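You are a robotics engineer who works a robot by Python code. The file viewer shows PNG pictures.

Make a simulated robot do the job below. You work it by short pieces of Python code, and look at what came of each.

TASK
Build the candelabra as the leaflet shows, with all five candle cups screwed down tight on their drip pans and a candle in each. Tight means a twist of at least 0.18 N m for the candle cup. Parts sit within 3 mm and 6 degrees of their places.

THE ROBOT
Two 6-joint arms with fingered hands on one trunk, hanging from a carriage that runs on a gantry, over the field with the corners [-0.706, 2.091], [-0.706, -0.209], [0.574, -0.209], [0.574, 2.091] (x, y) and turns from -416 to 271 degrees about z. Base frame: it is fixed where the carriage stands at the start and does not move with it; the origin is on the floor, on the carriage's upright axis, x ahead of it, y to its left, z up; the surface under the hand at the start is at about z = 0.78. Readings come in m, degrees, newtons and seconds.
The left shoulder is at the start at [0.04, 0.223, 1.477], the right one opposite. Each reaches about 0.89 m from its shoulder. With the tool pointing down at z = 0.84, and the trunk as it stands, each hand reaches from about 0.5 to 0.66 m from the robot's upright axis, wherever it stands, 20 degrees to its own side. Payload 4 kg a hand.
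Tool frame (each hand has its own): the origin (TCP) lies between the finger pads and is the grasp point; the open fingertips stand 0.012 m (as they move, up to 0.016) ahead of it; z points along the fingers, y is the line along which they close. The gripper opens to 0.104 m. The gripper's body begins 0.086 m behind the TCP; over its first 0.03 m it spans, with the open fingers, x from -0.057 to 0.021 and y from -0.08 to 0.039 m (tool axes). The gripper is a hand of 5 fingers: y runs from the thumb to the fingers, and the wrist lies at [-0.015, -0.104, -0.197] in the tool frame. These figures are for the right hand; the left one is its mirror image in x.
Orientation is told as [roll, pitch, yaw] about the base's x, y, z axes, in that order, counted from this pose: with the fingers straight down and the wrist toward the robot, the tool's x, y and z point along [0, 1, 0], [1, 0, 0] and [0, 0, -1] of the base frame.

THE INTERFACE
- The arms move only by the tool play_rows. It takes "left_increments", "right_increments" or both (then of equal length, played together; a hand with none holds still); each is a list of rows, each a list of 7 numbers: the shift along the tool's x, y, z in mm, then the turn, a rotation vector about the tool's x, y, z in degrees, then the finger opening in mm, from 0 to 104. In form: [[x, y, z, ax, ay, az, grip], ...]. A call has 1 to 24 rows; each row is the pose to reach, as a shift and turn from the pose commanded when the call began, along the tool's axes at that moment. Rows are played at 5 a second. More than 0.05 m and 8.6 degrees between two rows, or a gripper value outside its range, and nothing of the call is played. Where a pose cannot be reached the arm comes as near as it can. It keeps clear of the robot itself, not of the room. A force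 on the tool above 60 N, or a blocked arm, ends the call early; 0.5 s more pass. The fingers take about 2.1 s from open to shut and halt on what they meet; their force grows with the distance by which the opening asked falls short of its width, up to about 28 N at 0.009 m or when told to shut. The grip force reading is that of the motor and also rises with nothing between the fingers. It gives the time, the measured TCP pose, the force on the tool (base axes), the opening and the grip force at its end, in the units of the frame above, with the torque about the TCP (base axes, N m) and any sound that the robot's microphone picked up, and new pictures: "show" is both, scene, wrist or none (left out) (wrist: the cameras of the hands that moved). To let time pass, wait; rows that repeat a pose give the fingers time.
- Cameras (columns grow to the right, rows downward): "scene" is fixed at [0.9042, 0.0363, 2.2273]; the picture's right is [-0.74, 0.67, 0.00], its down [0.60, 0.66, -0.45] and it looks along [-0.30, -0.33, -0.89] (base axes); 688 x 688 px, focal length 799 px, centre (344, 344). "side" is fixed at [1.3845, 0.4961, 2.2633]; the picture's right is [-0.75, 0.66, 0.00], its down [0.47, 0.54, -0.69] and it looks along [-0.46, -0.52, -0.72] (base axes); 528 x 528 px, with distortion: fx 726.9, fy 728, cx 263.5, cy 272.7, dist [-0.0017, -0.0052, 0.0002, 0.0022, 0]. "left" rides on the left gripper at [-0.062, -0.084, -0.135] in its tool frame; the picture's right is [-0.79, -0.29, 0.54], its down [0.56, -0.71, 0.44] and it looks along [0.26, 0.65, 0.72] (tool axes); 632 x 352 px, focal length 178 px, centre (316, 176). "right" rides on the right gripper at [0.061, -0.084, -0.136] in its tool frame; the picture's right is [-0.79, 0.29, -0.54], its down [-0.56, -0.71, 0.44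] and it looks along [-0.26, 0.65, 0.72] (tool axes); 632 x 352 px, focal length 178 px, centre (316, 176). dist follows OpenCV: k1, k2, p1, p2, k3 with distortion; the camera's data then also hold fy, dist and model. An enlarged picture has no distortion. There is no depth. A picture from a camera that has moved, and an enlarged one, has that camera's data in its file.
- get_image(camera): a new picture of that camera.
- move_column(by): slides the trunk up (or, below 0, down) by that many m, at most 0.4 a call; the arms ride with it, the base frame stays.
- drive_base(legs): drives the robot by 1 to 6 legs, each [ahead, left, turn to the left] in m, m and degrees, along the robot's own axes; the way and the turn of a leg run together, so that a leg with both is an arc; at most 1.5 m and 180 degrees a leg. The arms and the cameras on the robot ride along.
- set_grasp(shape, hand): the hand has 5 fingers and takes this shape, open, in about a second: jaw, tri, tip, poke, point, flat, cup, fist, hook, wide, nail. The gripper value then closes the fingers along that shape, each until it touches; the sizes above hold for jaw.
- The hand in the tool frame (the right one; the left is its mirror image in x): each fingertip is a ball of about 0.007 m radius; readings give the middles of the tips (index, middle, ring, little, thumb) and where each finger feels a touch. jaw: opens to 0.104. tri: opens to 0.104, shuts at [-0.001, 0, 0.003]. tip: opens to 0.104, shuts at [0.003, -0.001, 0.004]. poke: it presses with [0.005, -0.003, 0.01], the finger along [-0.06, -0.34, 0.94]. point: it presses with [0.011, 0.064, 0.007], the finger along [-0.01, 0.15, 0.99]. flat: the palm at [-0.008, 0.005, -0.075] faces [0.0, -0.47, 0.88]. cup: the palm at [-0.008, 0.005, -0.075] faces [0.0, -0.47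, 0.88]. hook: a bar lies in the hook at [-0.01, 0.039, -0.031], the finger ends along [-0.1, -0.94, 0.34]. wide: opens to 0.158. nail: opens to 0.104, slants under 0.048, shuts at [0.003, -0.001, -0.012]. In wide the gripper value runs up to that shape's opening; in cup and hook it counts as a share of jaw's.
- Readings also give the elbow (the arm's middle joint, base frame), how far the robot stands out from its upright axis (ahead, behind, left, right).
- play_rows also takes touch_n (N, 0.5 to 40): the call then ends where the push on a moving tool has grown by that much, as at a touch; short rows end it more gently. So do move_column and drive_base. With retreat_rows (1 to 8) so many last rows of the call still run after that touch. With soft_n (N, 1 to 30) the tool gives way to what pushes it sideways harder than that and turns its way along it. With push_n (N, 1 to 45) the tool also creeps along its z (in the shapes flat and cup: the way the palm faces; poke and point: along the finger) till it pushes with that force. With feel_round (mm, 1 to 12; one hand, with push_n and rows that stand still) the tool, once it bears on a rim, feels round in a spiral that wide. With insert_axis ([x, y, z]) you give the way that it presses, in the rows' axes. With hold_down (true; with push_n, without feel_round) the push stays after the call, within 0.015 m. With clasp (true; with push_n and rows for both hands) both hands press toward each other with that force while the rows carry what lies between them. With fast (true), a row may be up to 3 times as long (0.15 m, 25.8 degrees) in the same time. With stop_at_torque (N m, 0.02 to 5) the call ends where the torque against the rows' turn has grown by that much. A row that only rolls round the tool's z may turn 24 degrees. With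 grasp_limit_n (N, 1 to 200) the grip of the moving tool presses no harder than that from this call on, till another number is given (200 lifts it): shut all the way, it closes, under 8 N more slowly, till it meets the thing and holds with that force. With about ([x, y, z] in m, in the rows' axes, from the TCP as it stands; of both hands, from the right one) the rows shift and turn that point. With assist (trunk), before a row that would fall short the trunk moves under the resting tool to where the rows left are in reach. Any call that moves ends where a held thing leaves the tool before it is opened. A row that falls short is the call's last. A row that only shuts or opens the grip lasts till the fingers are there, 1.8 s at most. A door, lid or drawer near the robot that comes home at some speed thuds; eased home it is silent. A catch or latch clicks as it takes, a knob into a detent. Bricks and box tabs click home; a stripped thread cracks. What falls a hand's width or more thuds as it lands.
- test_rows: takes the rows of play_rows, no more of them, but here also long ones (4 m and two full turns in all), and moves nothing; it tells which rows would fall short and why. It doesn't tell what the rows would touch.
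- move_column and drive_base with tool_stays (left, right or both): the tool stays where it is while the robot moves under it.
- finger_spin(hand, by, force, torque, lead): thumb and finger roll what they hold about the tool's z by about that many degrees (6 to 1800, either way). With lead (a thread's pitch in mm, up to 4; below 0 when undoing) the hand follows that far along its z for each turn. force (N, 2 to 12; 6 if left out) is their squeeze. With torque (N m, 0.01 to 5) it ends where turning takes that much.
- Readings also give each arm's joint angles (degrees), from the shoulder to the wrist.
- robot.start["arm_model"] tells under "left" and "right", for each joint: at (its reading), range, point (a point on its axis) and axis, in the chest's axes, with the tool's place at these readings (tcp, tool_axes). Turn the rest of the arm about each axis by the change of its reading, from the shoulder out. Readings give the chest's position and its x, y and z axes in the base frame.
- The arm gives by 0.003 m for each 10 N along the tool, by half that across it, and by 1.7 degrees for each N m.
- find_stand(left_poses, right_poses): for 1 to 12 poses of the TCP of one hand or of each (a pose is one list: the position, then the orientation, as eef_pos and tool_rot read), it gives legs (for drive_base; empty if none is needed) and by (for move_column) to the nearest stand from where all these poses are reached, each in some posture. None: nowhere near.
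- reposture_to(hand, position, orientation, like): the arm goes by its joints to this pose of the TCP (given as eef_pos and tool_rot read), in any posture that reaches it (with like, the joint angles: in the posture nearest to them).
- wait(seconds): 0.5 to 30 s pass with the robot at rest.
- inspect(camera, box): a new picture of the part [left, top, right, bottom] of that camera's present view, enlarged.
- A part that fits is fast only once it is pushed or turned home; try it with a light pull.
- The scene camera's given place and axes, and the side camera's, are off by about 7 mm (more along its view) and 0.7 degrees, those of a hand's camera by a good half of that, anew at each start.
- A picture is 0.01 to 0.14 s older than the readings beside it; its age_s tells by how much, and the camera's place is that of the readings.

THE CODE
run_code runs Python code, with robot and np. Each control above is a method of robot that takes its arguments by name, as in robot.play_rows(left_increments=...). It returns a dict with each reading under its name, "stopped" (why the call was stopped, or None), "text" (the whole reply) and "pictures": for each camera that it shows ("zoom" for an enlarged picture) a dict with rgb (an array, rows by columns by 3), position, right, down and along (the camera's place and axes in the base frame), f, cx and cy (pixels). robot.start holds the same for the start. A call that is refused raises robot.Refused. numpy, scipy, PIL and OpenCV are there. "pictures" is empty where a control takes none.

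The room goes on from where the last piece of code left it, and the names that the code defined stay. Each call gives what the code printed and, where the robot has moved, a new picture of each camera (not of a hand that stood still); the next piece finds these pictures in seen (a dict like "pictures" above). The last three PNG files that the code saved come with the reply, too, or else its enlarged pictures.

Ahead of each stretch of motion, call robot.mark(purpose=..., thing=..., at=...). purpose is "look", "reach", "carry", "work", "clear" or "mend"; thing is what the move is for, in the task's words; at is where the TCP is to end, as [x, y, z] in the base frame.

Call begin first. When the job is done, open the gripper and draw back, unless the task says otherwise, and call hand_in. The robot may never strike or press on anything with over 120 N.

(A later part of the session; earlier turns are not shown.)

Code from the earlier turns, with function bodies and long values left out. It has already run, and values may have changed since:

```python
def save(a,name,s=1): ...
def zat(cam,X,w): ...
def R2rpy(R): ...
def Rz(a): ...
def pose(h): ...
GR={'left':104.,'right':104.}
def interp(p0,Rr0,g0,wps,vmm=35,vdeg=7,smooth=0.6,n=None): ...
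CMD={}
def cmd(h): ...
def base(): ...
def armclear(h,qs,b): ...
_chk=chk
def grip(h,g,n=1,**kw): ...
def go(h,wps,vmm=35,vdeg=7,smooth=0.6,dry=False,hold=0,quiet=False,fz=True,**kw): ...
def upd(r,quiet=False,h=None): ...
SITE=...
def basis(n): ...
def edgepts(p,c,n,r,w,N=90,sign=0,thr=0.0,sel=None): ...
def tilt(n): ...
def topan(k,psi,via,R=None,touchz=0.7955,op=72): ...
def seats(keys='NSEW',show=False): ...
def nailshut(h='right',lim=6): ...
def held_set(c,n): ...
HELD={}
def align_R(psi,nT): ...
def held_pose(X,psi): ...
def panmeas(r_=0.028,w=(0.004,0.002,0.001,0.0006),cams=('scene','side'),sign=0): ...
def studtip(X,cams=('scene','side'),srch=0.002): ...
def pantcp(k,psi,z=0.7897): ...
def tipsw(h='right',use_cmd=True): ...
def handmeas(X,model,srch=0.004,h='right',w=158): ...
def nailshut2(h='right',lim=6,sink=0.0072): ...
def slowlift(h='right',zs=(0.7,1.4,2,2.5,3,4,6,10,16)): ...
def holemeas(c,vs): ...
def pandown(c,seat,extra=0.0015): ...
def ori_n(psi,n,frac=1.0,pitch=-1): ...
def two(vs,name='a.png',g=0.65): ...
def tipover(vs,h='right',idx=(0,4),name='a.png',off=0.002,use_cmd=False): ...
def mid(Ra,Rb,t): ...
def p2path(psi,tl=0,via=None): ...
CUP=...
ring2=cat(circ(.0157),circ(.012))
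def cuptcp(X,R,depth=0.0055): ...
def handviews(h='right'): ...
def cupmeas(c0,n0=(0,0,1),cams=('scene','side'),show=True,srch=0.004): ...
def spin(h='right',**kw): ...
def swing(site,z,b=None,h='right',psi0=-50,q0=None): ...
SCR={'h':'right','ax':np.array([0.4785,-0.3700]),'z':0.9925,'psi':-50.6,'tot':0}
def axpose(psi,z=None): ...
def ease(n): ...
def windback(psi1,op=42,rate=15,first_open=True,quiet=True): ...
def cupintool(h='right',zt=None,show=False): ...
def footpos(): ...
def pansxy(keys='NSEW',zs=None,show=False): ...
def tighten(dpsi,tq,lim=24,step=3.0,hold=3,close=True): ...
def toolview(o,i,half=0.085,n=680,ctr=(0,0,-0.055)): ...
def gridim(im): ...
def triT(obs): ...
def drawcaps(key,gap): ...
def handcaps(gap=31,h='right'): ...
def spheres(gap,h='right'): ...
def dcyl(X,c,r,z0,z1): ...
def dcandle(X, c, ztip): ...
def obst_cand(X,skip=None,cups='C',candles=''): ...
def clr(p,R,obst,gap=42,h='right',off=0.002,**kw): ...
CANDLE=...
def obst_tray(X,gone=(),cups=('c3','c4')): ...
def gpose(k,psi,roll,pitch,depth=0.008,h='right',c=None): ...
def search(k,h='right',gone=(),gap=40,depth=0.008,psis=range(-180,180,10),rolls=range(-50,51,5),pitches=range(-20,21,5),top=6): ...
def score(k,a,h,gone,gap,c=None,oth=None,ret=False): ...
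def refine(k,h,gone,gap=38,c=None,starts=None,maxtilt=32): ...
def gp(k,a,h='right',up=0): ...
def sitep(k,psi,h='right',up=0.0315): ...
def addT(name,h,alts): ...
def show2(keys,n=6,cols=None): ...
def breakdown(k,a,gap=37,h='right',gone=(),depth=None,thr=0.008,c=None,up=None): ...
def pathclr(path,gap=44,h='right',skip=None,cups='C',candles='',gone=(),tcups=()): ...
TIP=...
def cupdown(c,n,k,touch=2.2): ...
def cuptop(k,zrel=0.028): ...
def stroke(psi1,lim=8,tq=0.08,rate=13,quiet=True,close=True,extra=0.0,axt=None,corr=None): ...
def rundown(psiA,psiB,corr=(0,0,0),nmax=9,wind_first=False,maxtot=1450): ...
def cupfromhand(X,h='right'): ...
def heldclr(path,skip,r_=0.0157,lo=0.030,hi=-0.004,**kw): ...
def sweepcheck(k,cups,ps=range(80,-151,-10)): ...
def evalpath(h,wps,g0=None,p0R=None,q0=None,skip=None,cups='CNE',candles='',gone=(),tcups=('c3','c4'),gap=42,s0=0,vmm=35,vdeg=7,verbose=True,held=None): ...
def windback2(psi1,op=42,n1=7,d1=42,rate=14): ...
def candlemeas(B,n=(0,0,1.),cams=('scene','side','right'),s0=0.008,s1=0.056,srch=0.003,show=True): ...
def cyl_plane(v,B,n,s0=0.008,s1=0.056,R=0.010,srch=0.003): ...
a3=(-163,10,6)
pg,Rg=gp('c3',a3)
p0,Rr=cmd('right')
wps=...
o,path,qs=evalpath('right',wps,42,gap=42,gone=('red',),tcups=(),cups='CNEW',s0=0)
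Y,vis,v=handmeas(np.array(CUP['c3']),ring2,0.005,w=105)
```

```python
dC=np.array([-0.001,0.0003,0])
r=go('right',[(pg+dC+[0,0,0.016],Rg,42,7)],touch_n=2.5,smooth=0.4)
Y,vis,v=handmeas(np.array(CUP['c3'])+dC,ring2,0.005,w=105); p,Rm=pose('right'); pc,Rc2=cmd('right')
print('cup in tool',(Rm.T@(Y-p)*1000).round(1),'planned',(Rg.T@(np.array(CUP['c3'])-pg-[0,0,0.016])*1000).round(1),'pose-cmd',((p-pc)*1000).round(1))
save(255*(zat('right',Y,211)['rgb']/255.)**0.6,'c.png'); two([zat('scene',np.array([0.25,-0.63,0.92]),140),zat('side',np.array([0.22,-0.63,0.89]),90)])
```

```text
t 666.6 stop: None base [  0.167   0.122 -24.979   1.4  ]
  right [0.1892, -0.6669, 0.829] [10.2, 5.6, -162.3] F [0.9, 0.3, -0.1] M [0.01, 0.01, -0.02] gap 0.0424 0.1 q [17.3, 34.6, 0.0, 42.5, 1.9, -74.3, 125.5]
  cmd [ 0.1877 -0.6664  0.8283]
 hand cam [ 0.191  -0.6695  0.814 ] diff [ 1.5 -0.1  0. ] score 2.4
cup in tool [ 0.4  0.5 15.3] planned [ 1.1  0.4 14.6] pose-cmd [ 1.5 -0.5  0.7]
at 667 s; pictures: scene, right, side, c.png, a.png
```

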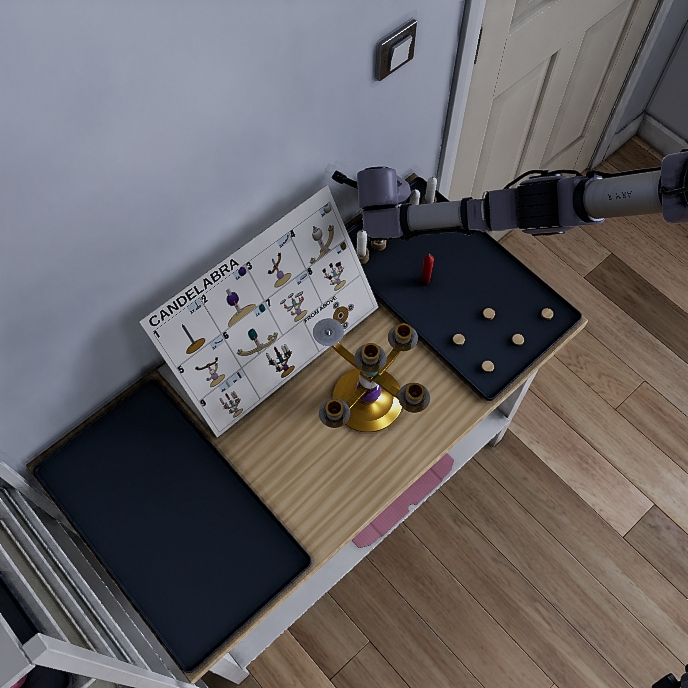

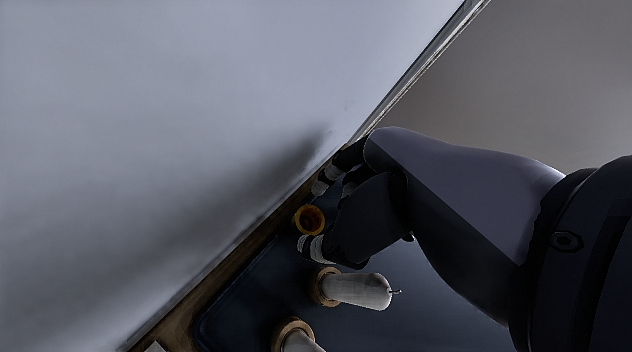

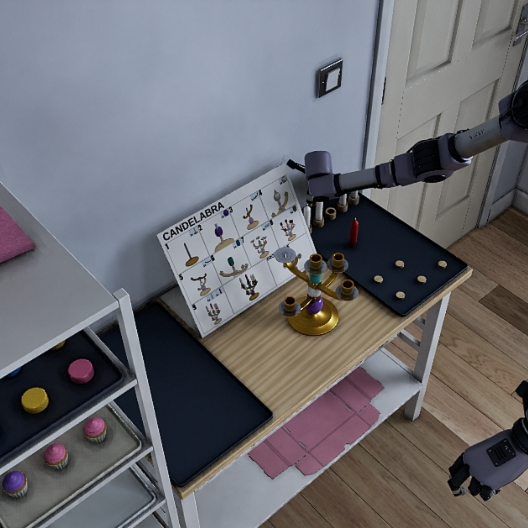

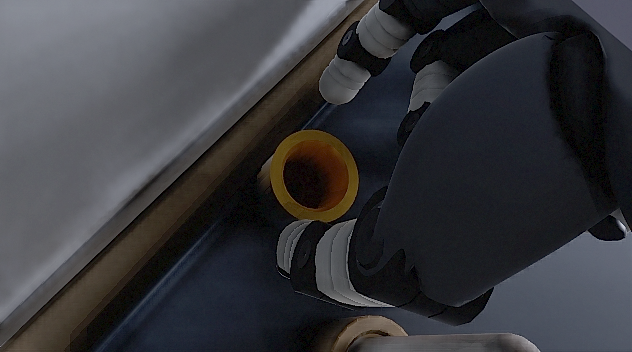

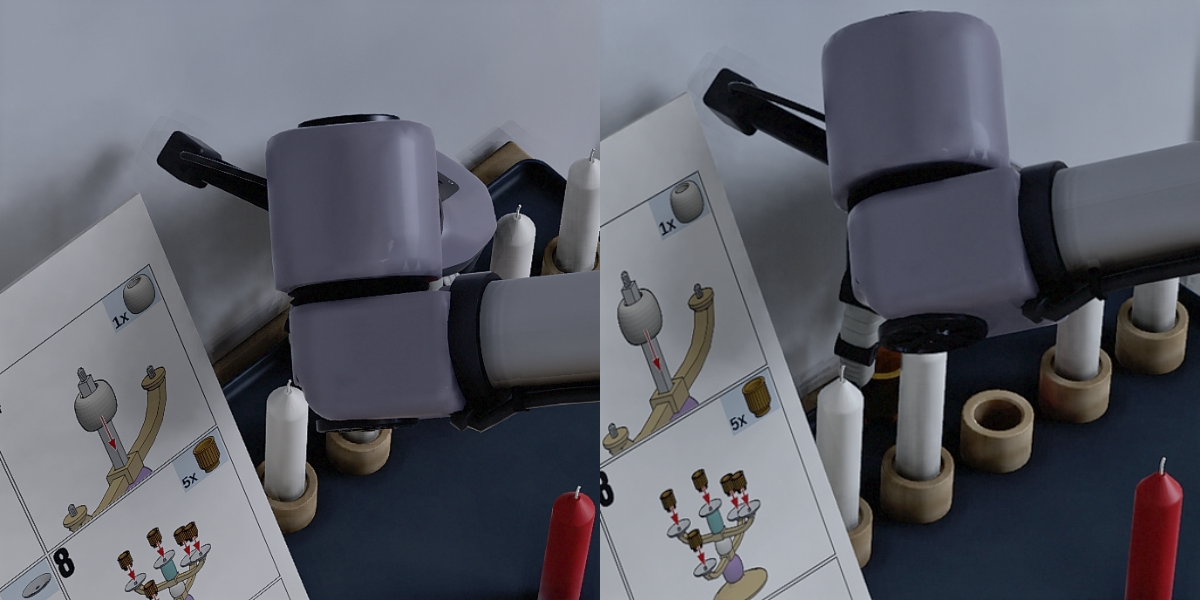

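```python
p0,Rr=cmd('right')
r=go('right',[(p0+[0,0.0003,-0.0175],Rg,42,5)],touch_n=2.5,smooth=0.4)
if not r['stopped']:
    r=grip('right',0,grasp_limit_n=10)
p,Rm=pose('right'); X=p+Rm@np.array([0.0025,0,-0.004])
save(255*(zat('right',X,158)['rgb']/255.)**0.6,'c.png')
```

```text
arm clearance {'wall': 0.047, 'shelf': 0.719, 'leaf': 0.015, 'cand': 0.1, 'table': 0.139}
t 668.1 stop: None base [  0.167   0.122 -24.979   1.4  ]
  right [0.1868, -0.6672, 0.8119] [9.7, 6.1, -162.2] F [-0.1, -0.8, -0.5] M [0.01, 0.02, -0.01] gap 0.0424 0.1 q [20.4, 33.4, 0.0, 35.3, 0.4, -69.5, 125.1]
  cmd [ 0.1876 -0.6663  0.8111]
t 669.6 stop: None base [  0.167   0.122 -24.974   1.4  ]
  right [0.1869, -0.6672, 0.8119] [9.7, 6.1, -162.2] F [0.42, 0.07, -0.21] M [-0.06, 0.01, -0.01] gap 0.0255 10.1 q [20.4, 33.4, 0.0, 35.3, 0.4, -69.5, 125.1]
  extra {'right_touch': [[0.0059, 0.0123, 0.0043], None, None, None, [-0.0003, -0.0164, 0.0017]]}
  tips [[0.0075, 0.0175, 0.0048], [-0.0098, -0.0046, -0.0507], [-0.026, -0.0069, -0.0573], [-0.043, -0.0093, -0.0626], [-0.0009, -0.0223, 0.0031]]
at 670 s; pictures: scene, right, side, c.png
```

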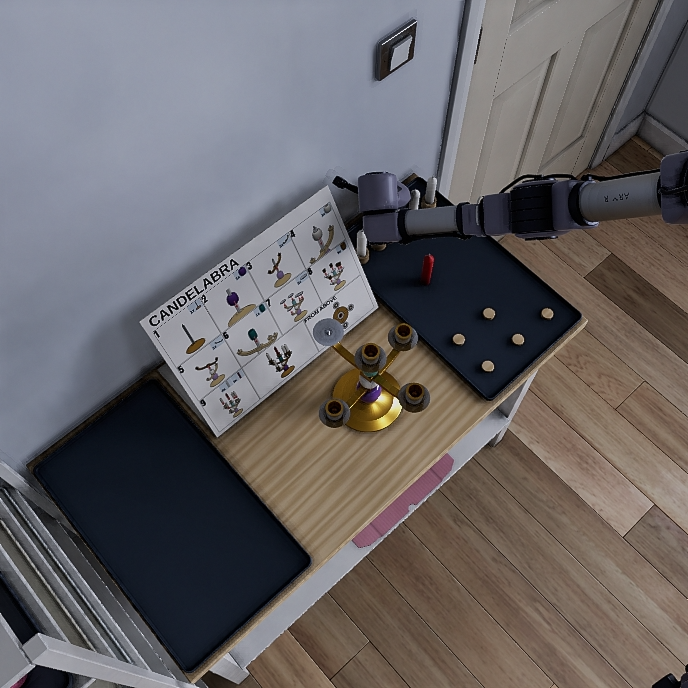

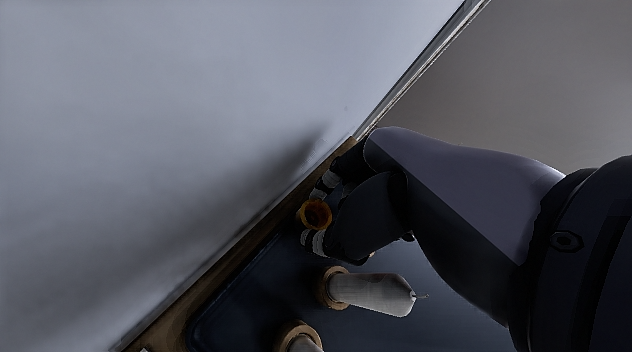

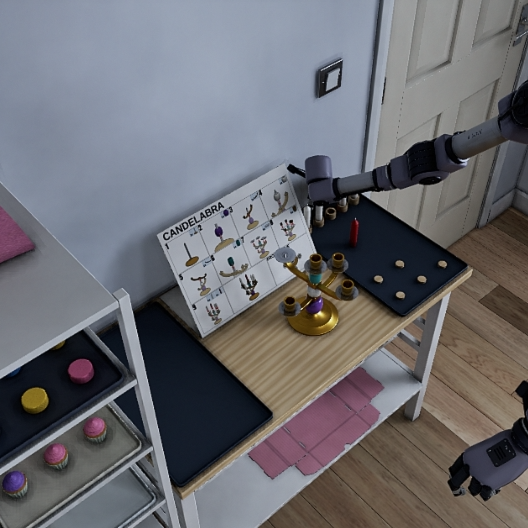

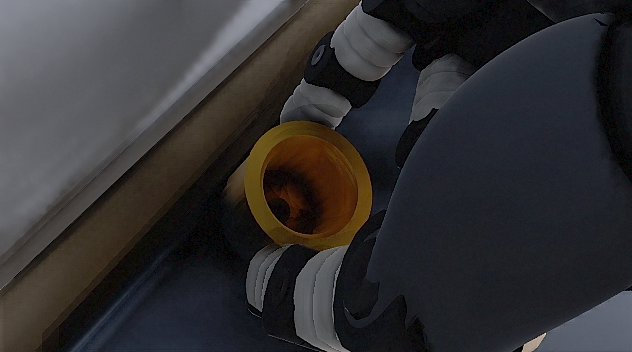

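```python
X,im,vs=studtip(np.array(TIP['S'])+[-0.001,0,0],srch=0.002); save(np.hstack(im),'b.png'); print((X-TIP['S'])*1000)
TIP['S']=np.array(X); SITE['S']=np.r_[X[:2],0.9365]
SITE['N']=np.array([0.4663,-0.2724,0.9365]); SITE['E']=np.array([0.5756,-0.3568,0.8875]); SITE['W']=np.array([0.3811,-0.383,0.8875])
n=Rg.T@np.array([0,0,1.]); n[1]*=0.7; n[0]*=0.8; HELD.update(c=np.array([0.003,-0.001,-0.003]),n=n/np.linalg.norm(n))
pt,Rt=held_pose(TIP['S']+[0,0,0.044],-45); p0,Rr=cmd('right'); print(pt,R2rpy(Rt))
wps=[(p0+[0,0.0005,0.012],Rr,0,5),(p0+[0,0.002,0.06],Rr,0,14),(p0+[0.0,0.008,0.118],Rr,0,20),(np.array([0.235,-0.585,0.955]),mid(Rr,Rt,0.35),0),(np.array([0.36,-0.51,1.0]),mid(Rr,Rt,0.75),0),(pt+[-0.02,-0.004,0.014],Rt,0),(pt,Rt,0,10)]
o,path,qs=evalpath('right',wps,0,skip='S',gap=26,gone=('red',),tcups=(),cups='CNEW'); heldclr(path,'S',cups='CNEW')
print([(round(b[0]*1000),b[1]) for b in [clr(p,R,obst_tray,26,'right',gone=('red',),cups=()) for p,R,g in path]])
Xb=np.array([p+R@np.array([0.002,0,0.025]) for p,R,g in path[5:]]); print(min((v.min()-0.0157,k) for k,v in obst_tray(Xb,('red',),()).items()))
```

```text
scene [ 0.4909 -0.467   0.9452] 2.83
   side [ 0.4911 -0.4673  0.9452] 2.03
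 tip [ 0.4911 -0.467   0.9453] [0.17 0.17] scene@z [ 0.4909 -0.467   0.9452] angle -82.84 r 0.0979
[-0.86 -0.06  0.  ]
[ 0.4897 -0.4693  0.9857] [  8.0729   4.1663 -44.7059]
{'n': 30, 'm': 19, 'step': np.float64(10.1), 'travel': 388, 'cand': (np.float64(50.6), 'panC', 'tDist'), 'tray': (np.float64(8.3), 'wall', 'cam'), 'arm': {'wall': 0.047, 'leaf': 0.015, 'cand': 0.093}}
 held thing clearance 50.6 panC
[(8, 'wall'), (8, 'wall'), (9, 'wall'), (9, 'wall'), (9, 'wall'), (10, 'wall'), (11, 'wall'), (13, 'wall'), (15, 'wall'), (25, 'wall'), (35, 'wall'), (39, 'w2'), (45, 'w2'), (47, 'w2'), (51, 'w2'), (61, 'w2'), (57, 'leaf'), (43, 'leaf'), (37, 'leaf'), (44, 'leaf'), (56, 'leaf'), (67, 'leaf'), (77, 'leaf'), (83, 'leaf'), (90, 'leaf'), (94, 'leaf'), (96, 'leaf'), (95, 'leaf'), (94, 'leaf'), (94, 'leaf')]
(np.float64(0.016480430555405504), 'w2')
at 670 s; pictures: b.png
```

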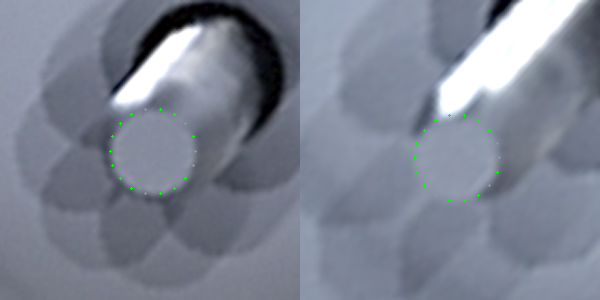

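```python
robot.mark(purpose='carry',thing='candle cup',at=(pt-[0,0,0.015]).tolist())
r=go('right',wps)
p,Rm=cmd('right'); c,n,vs=cupmeas(p+Rm@HELD['c'])
```

```text
arm clearance {'wall': 0.047, 'shelf': 0.584, 'leaf': 0.015, 'cand': 0.093, 'table': 0.141}
t 676.4 stop: None base [  0.167   0.122 -24.979   1.4  ]
  right [0.4899, -0.4712, 0.9885] [8.2, 4.0, -44.8] F [0.6, 0.2, -0.2] M [0.01, 0.0, 0.01] gap 0.0246 9.9 q [13.4, 22.1, 0.0, 98.5, 16.6, -77.9, 25.7]
  extra {'right_touch': [[0.006, 0.0115, 0.0043], None, None, None, [0.0009, -0.0169, 0.003]]}
  cmd [ 0.4897 -0.4697  0.9863]
 cup tri [ 0.4911 -0.4669  0.9901] [0.11 0.11] outer [ 0.4911 -0.4669  0.99  ] (0.4, 107) inner [ 0.491  -0.4669  0.99  ] (1.1, 80)
at 676 s; pictures: scene, right, side, b.png, a.png
```

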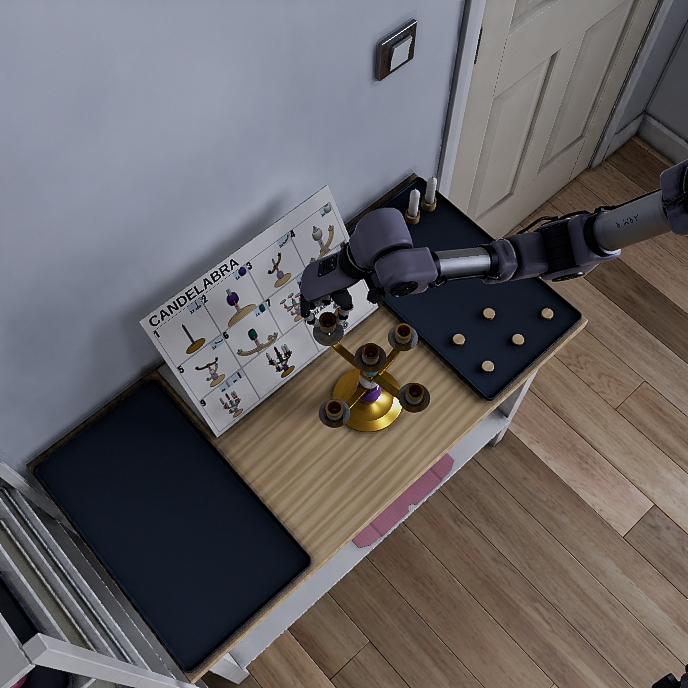

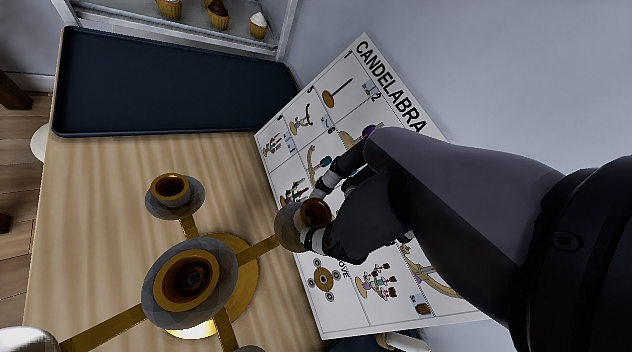

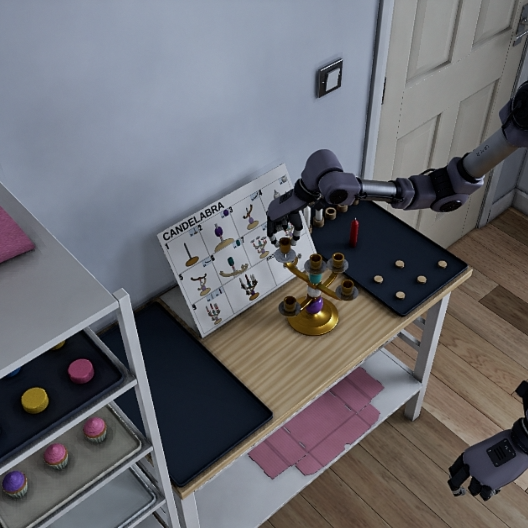

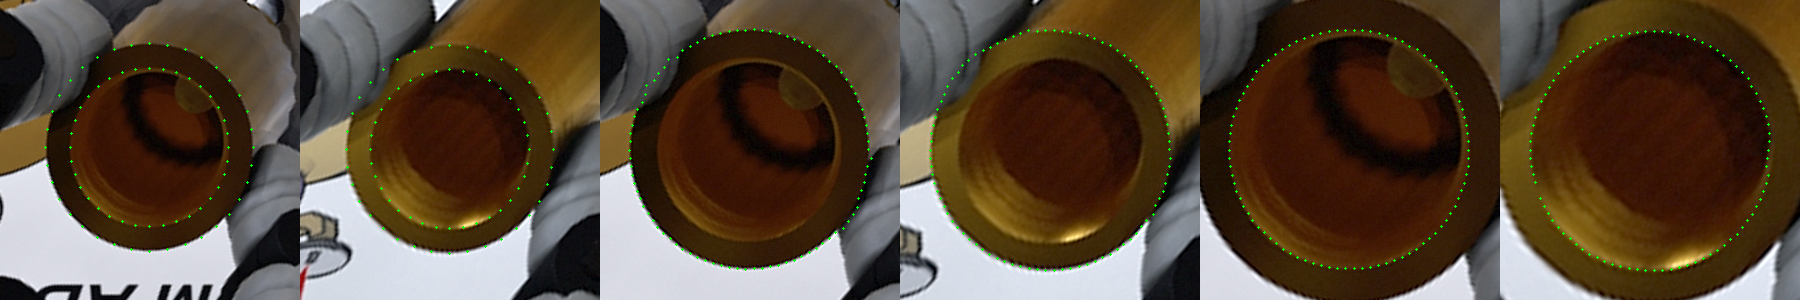

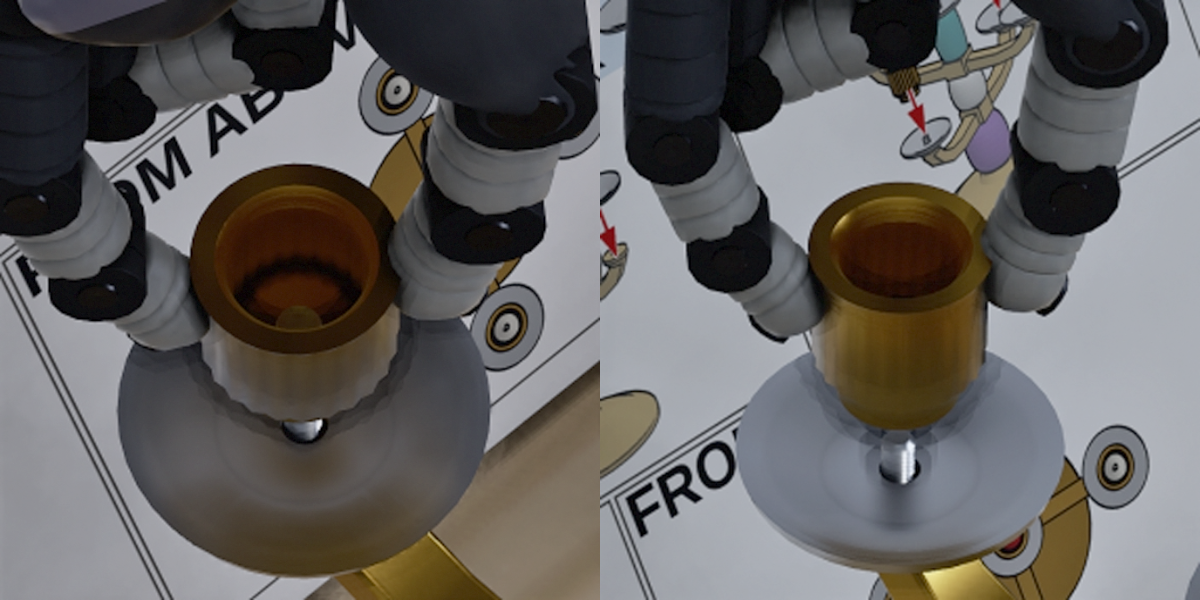

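```python
r,c,n=cupdown(c,n,'S'); sweepcheck('S','CNEW')
```

```text
trim [-0.2  0.1  0. ] down -16.0
t 678.4 stop: stopped in row 7 (right hand): the force on the tool changed by as much as was asked; the commanded pose now lies on the row's line, as far along as the tool got base [  0.167   0.122 -24.979   1.4  ]
  right [0.4896, -0.4701, 0.9722] [8.2, 4.0, -44.8] F [0.4, -0.7, 0.4] M [-0.02, 0.02, -0.04] gap 0.0243 10.1 q [12.6, 21.4, 0.0, 96.7, 15.9, -75.5, 25.2]
  extra {'right_touch': [[0.0052, 0.0122, 0.0043], None, None, None, [0.001, -0.0155, 0.003]]}
  cmd [ 0.4896 -0.4696  0.9722]
 cup tri [ 0.4905 -0.4671  0.9742] [0.1 0.1] outer [ 0.4904 -0.4671  0.9742] (0.7, -135) inner [ 0.4905 -0.4671  0.9742] (0.3, 134)
 top over stud tip 29.0 mm (28.9 when on the thread) off axis [-0.5 -0.1]
S yaw:(joint margin, hand clearance, arm over candelabra, arm to wall/leaflet) {80: (4, 28, 95, 75), 70: (7, 30, 92, 79), 60: (12, 33, 91, 83), 50: (17, 37, 93, 91), 40: (23, 43, 83, 96), 30: (29, 48, 83, 105), 20: (34, 54, 82, 117), 10: (39, 60, 75, 122), 0: (42, 64, 81, 136), -10: (43, 60, 77, 144), -20: (44, 54, 78, 158), -30: (43, 48, 70, 165), -40: (40, 42, 78, 177), -50: (37, 36, 73, 185), -60: (34, 31, 71, 194), -70: (31, 28, 62, 200), -80: (29, 25, 60, 205), -90: (27, 25, 58, 211), -100: (24, 25, 55, 211), -110: (19, 28, 55, 210), -120: (15, 31, 57, 210), -130: (11, 36, 60, 209), -140: (7, 41, 61, 202), -150: (4, 36, 70, 192)}
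at 678 s; pictures: scene, right, side, b.png, a.png
```

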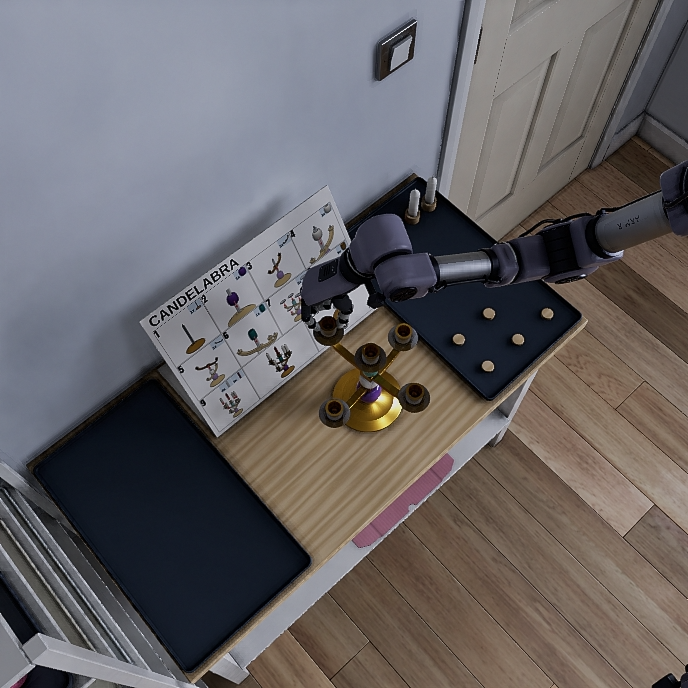

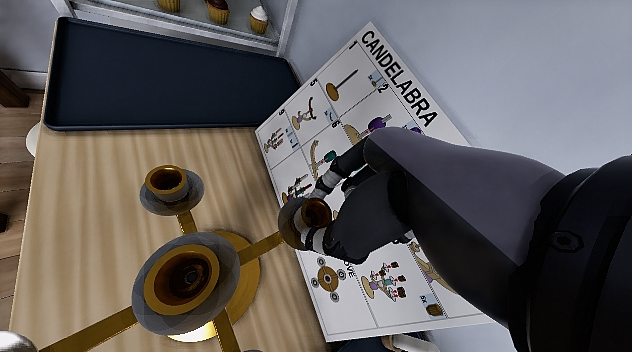

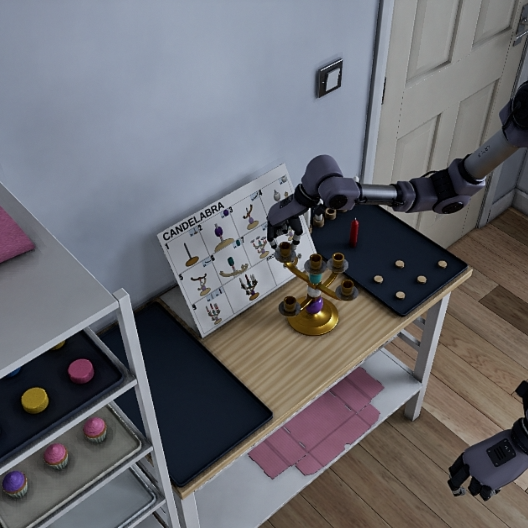

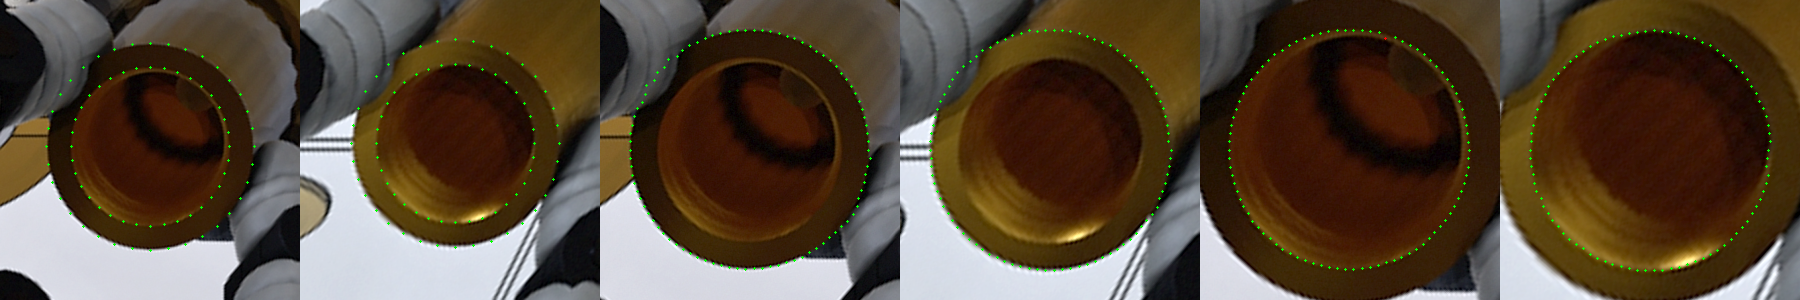

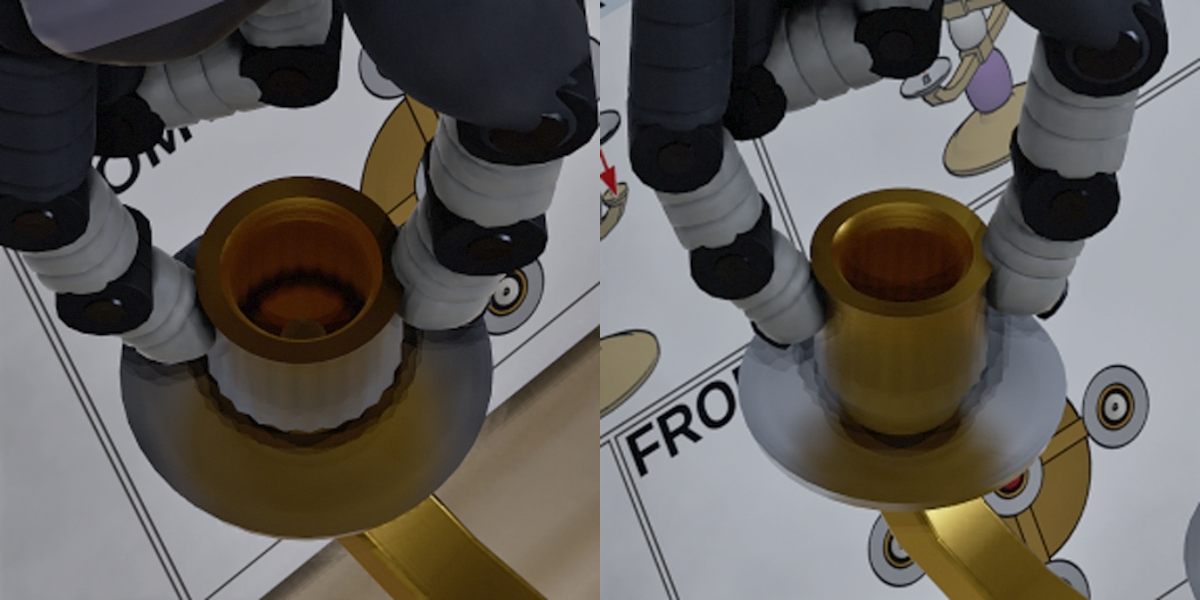

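```python
held_set(c,n); p0,Rr=cmd('right'); a_=HELD['c'].copy(); print(a_)
pth=[(p0+Rr@a_-Rz(-d)@Rr@a_,Rz(-d)@Rr,0) for d in range(0,71,10)]
ms,qs,el=_chk('right',pth,base(),None,False); print(ms,armclear('right',qs,base())); pathclr(pth,26,skip='S',cups='CNEW')
assert min(ms)>4
SCR.update(ax=TIP['S'][:2].copy(),z=c[2]-0.0035,psi=float(R2rpy(Rr)[2]),tot=0)
robot.mark(purpose='work',thing='candle cup',at=p0.tolist())
r=stroke(-112,lim=10,close=False,extra=0.5,axt=a_,rate=6)
if not r['stopped']:
    r=windback2(55)
    a1,a2,vis,v=cupfromhand(TIP['S']+[0,0,0.0287]); save(vis,'b.png')
```

```text
[ 0.0026 -0.0012 -0.0015]
[39, 37, 35, 33, 30, 27, 23, 20] {'wall': 0.204, 'shelf': 0.488, 'leaf': 0.164, 'cand': 0.061, 'table': 0.245}
 model clearance: candelabra 34.8 ('panC', 'tProx') tray 86.9 ('leaf', 'lProx')
  turned 67.3 total 67 F [-2.5, -1.3, 0.0] M [-0.06, 0.01, 0.02] 10.3 
18 9.1 [ 0.1  0.7 -1.5]
t 686.2 stop: None base [  0.167   0.122 -24.979   1.4  ]
  right [0.493, -0.4681, 0.9712] [-0.3, -0.3, 54.9] F [0.6, 0.2, 0.0] M [-0.04, 0.04, -0.01] gap 0.0423 0.1 q [35.5, 27.1, 0.0, 64.6, 60.3, -100.6, -83.7]
 cup in tool: hand cam [ 3.4  1.3 -2.7] score 3.9 3d [ 3.6  1.2 -2.9] | by command [ 3.  -0.7 -3.4]
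at 686 s; pictures: scene, right, side, b.png
```

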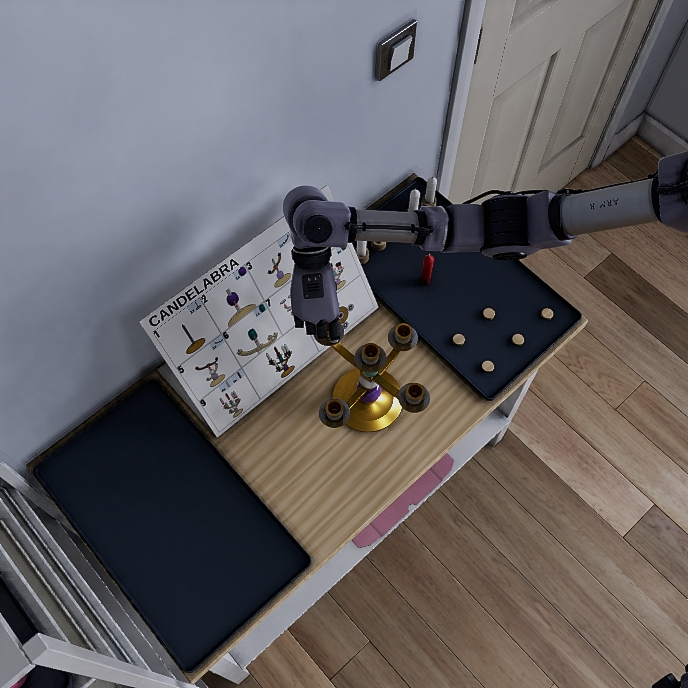

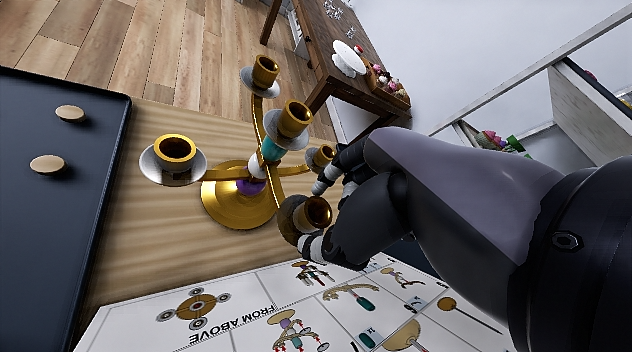

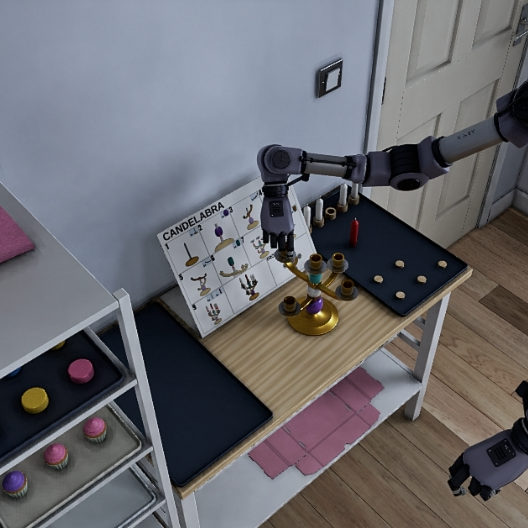

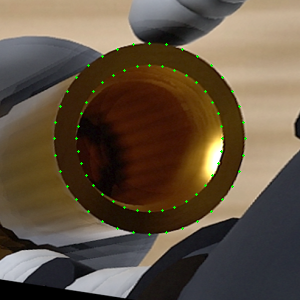

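```python
r=rundown(55,-122,corr=(-0.4,-0.2,0),nmax=8); print(SCR)
Y,ims=cuptop('S',0.0258); p,Rm=pose('right'); print('cup in tool',(Rm.T@(Y-p)*1000).round(1),r['right_fingertips'],r.get('right_touch')); a1,a2,vis,v=cupfromhand(TIP['S']+[0,0,0.026]); save(np.hstack(ims+[vis]),'b.png')
```

```text
turned 177 total 244 F [-2.0, -0.5, -0.3] M [-0.02, 0.03, 0.03] 4.8 
  turned 177 total 421 F [0.2, 0.6, 0.5] M [0.01, -0.02, 0.04] 4.0 
  turned 177 total 598 F [-1.9, -0.8, -0.7] M [0.02, 0.02, 0.02] 7.7 
  turned 177 total 775 F [-1.1, -1.5, 0.2] M [-0.03, 0.02, -0.01] 7.5 
  turned 177 total 952 F [-0.4, 0.7, 0.5] M [-0.01, -0.03, 0.03] 8.6 
  turned 177 total 1129 F [-0.3, -0.5, 1.1] M [-0.02, -0.02, 0.05] 4.3 
  turned 64.3 total 1194 F [1.7, 3.0, 0.1] M [0.02, -0.05, 0.01] 8.4 stopped in row 8 (right hand): the torque grew by the amount asked; the commanded pose is now the measured one
 corr [-1.22 -0.5   0.2 ]
{'h': 'right', 'ax': array([ 0.4909, -0.467 ]), 'z': np.float64(0.9673406160393866), 'psi': -9.3, 'tot': 1193.5753302835803, 'corr': array([-1.225, -0.5  ,  0.195])}
 cup S [ 0.4899 -0.4675  0.9711] over tip 25.9 [np.float64(2.4), np.float64(3.1)] [0.12 0.12]
cup in tool [-0.5 -1.2 -3.1] [[0.0067, 0.0164, 0.0046], [-0.0103, -0.0031, -0.058], [-0.0277, -0.0043, -0.0656], [-0.0435, -0.0072, -0.0699], [0.0033, -0.0222, 0.0032]] [[0.0052, 0.0122, 0.004], None, None, None, [0.0018, -0.0161, 0.0018]]
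 cup in tool: hand cam [ 0.5 -2.1 -3.2] score 2.7 3d [-0.4 -0.7 -1.3] | by command [ 0.2 -0.3 -3.2]
at 740 s; pictures: scene, right, side, b.png
```

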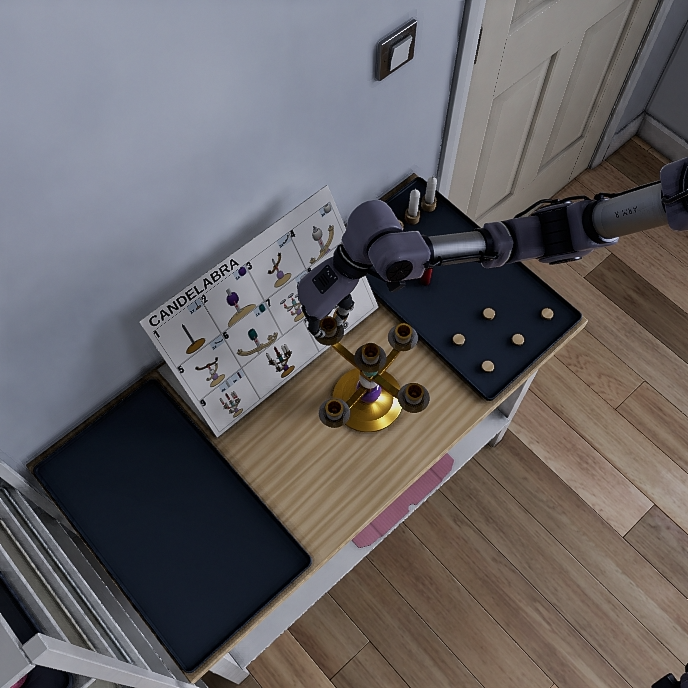

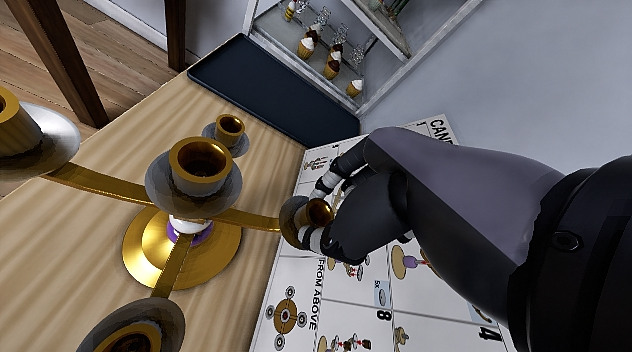

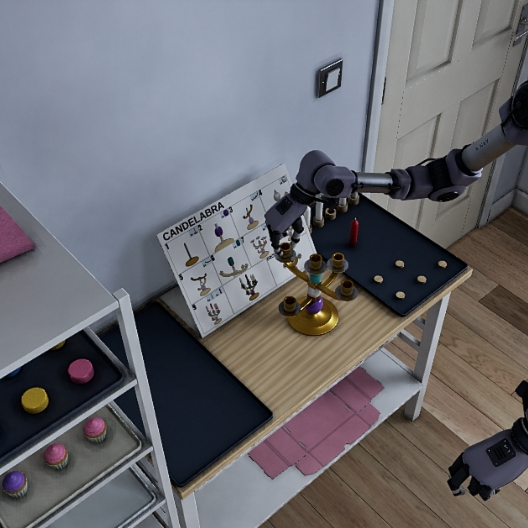

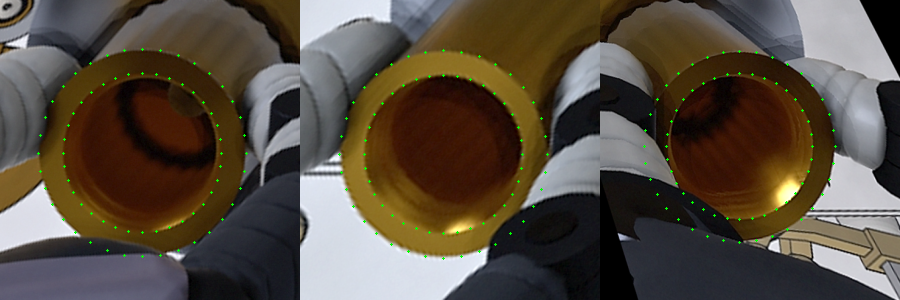

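```python
r=robot.play_rows(right_increments=[[0,0,0,0,0,0,40],[-1.2,0,0,0,0,0,40],[-2.0,0,0,0,0,0,40]],grasp_limit_n=200); GR['right']=40; CMD.pop('right',None); upd(r,h='right')
p,Rm=pose('right'); Y,ims=cuptop('S',0.0258); print('cup in tool',(Rm.T@(Y-p)*1000).round(1)); a1,a2,vis,v=cupfromhand(Y); save(np.hstack(ims+[vis]),'b.png')
```

```text
t 741.6 stop: None base [  0.167   0.121 -24.979   1.399]
  right [0.4913, -0.4714, 0.9686] [0.1, 0.1, -9.0] F [-0.2, 0.0, 0.2] M [-0.01, -0.01, -0.01] gap 0.0411 0.0 q [13.1, 27.2, 0.0, 95.0, 36.5, -71.5, -13.6]
 cup S [ 0.4902 -0.4674  0.9713] over tip 26.1 [np.float64(2.9), np.float64(3.5)] [0.11 0.11]
cup in tool [ 3.8 -1.7 -2.7]
 cup in tool: hand cam [ 1.9 -0.2 -2.7] score 3.8 3d [ 2.3 -0.7 -3.3] | by command [ 3.8 -1.7 -2.7]
at 742 s; pictures: scene, right, side, b.png
```

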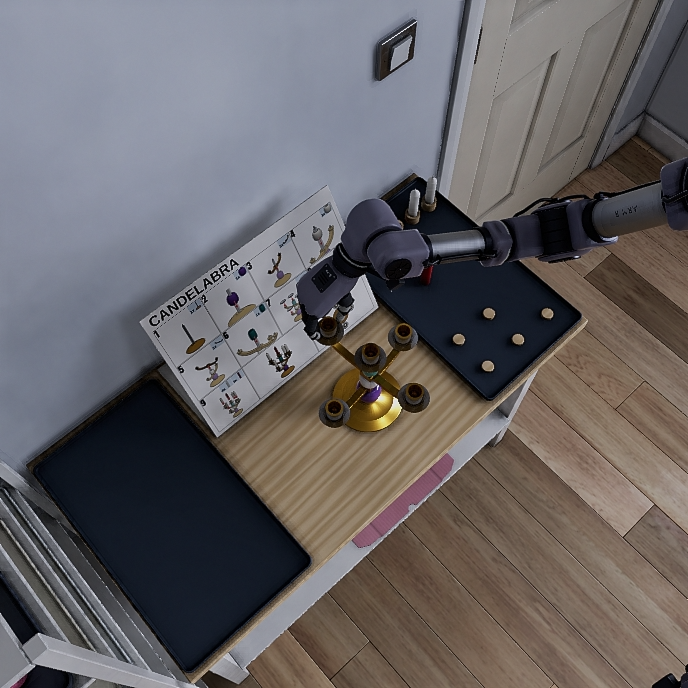

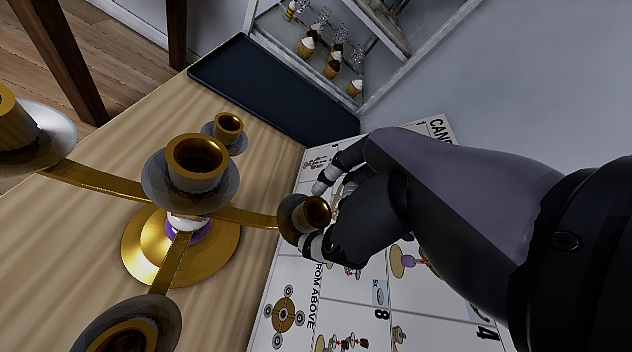

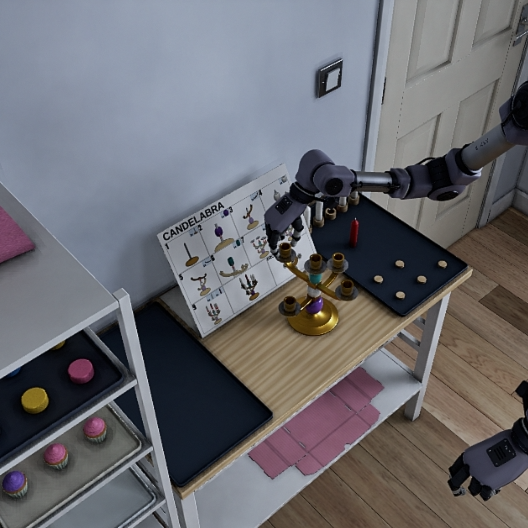

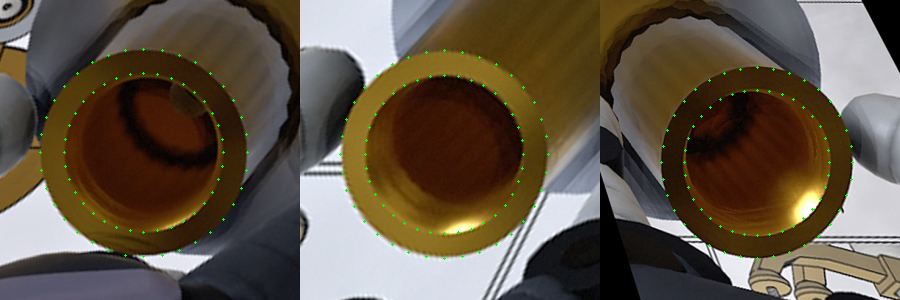

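```python
SCR['psi']=-9.0
r=tighten(39,0.23,step=3.5,hold=2); print(r['right_fingertips'],r.get('right_touch'))
Y,ims=cuptop('S',0.0258); save(np.hstack(ims),'b.png')
```

```text
t 745.8 stop: stopped in row 11 (right hand): the torque grew by the amount asked; the commanded pose is now the measured one base [  0.167   0.121 -24.979   1.399]
  right [0.4888, -0.4703, 0.9681] [0.1, 0.0, -36.1] F [-1.1, -0.9, -0.1] M [-0.02, -0.03, 0.25] gap 0.0208 23.8 q [11.4, 19.4, 0.0, 97.4, 11.6, -72.3, 13.6]
  extra {'right_touch': [[0.0058, 0.0128, 0.0039], None, None, None, [-0.0018, -0.0147, 0.0011]]}
  turned 27.1 total 1221 ['stopped in row 11 (right hand): the torque grew by the amount asked; the commanded pose is now the measured one']
[[0.0071, 0.0171, 0.0039], [-0.0103, -0.002, -0.0588], [-0.0269, -0.0052, -0.0662], [-0.0429, -0.0067, -0.0698], [-0.0029, -0.0192, 0.0019]] [[0.0058, 0.0128, 0.0039], None, None, None, [-0.0018, -0.0147, 0.0011]]
 cup S [ 0.49   -0.4674  0.9711] over tip 25.9 [np.float64(2.8), np.float64(2.8)] [0.11 0.11]
at 746 s; pictures: scene, right, side, b.png
```

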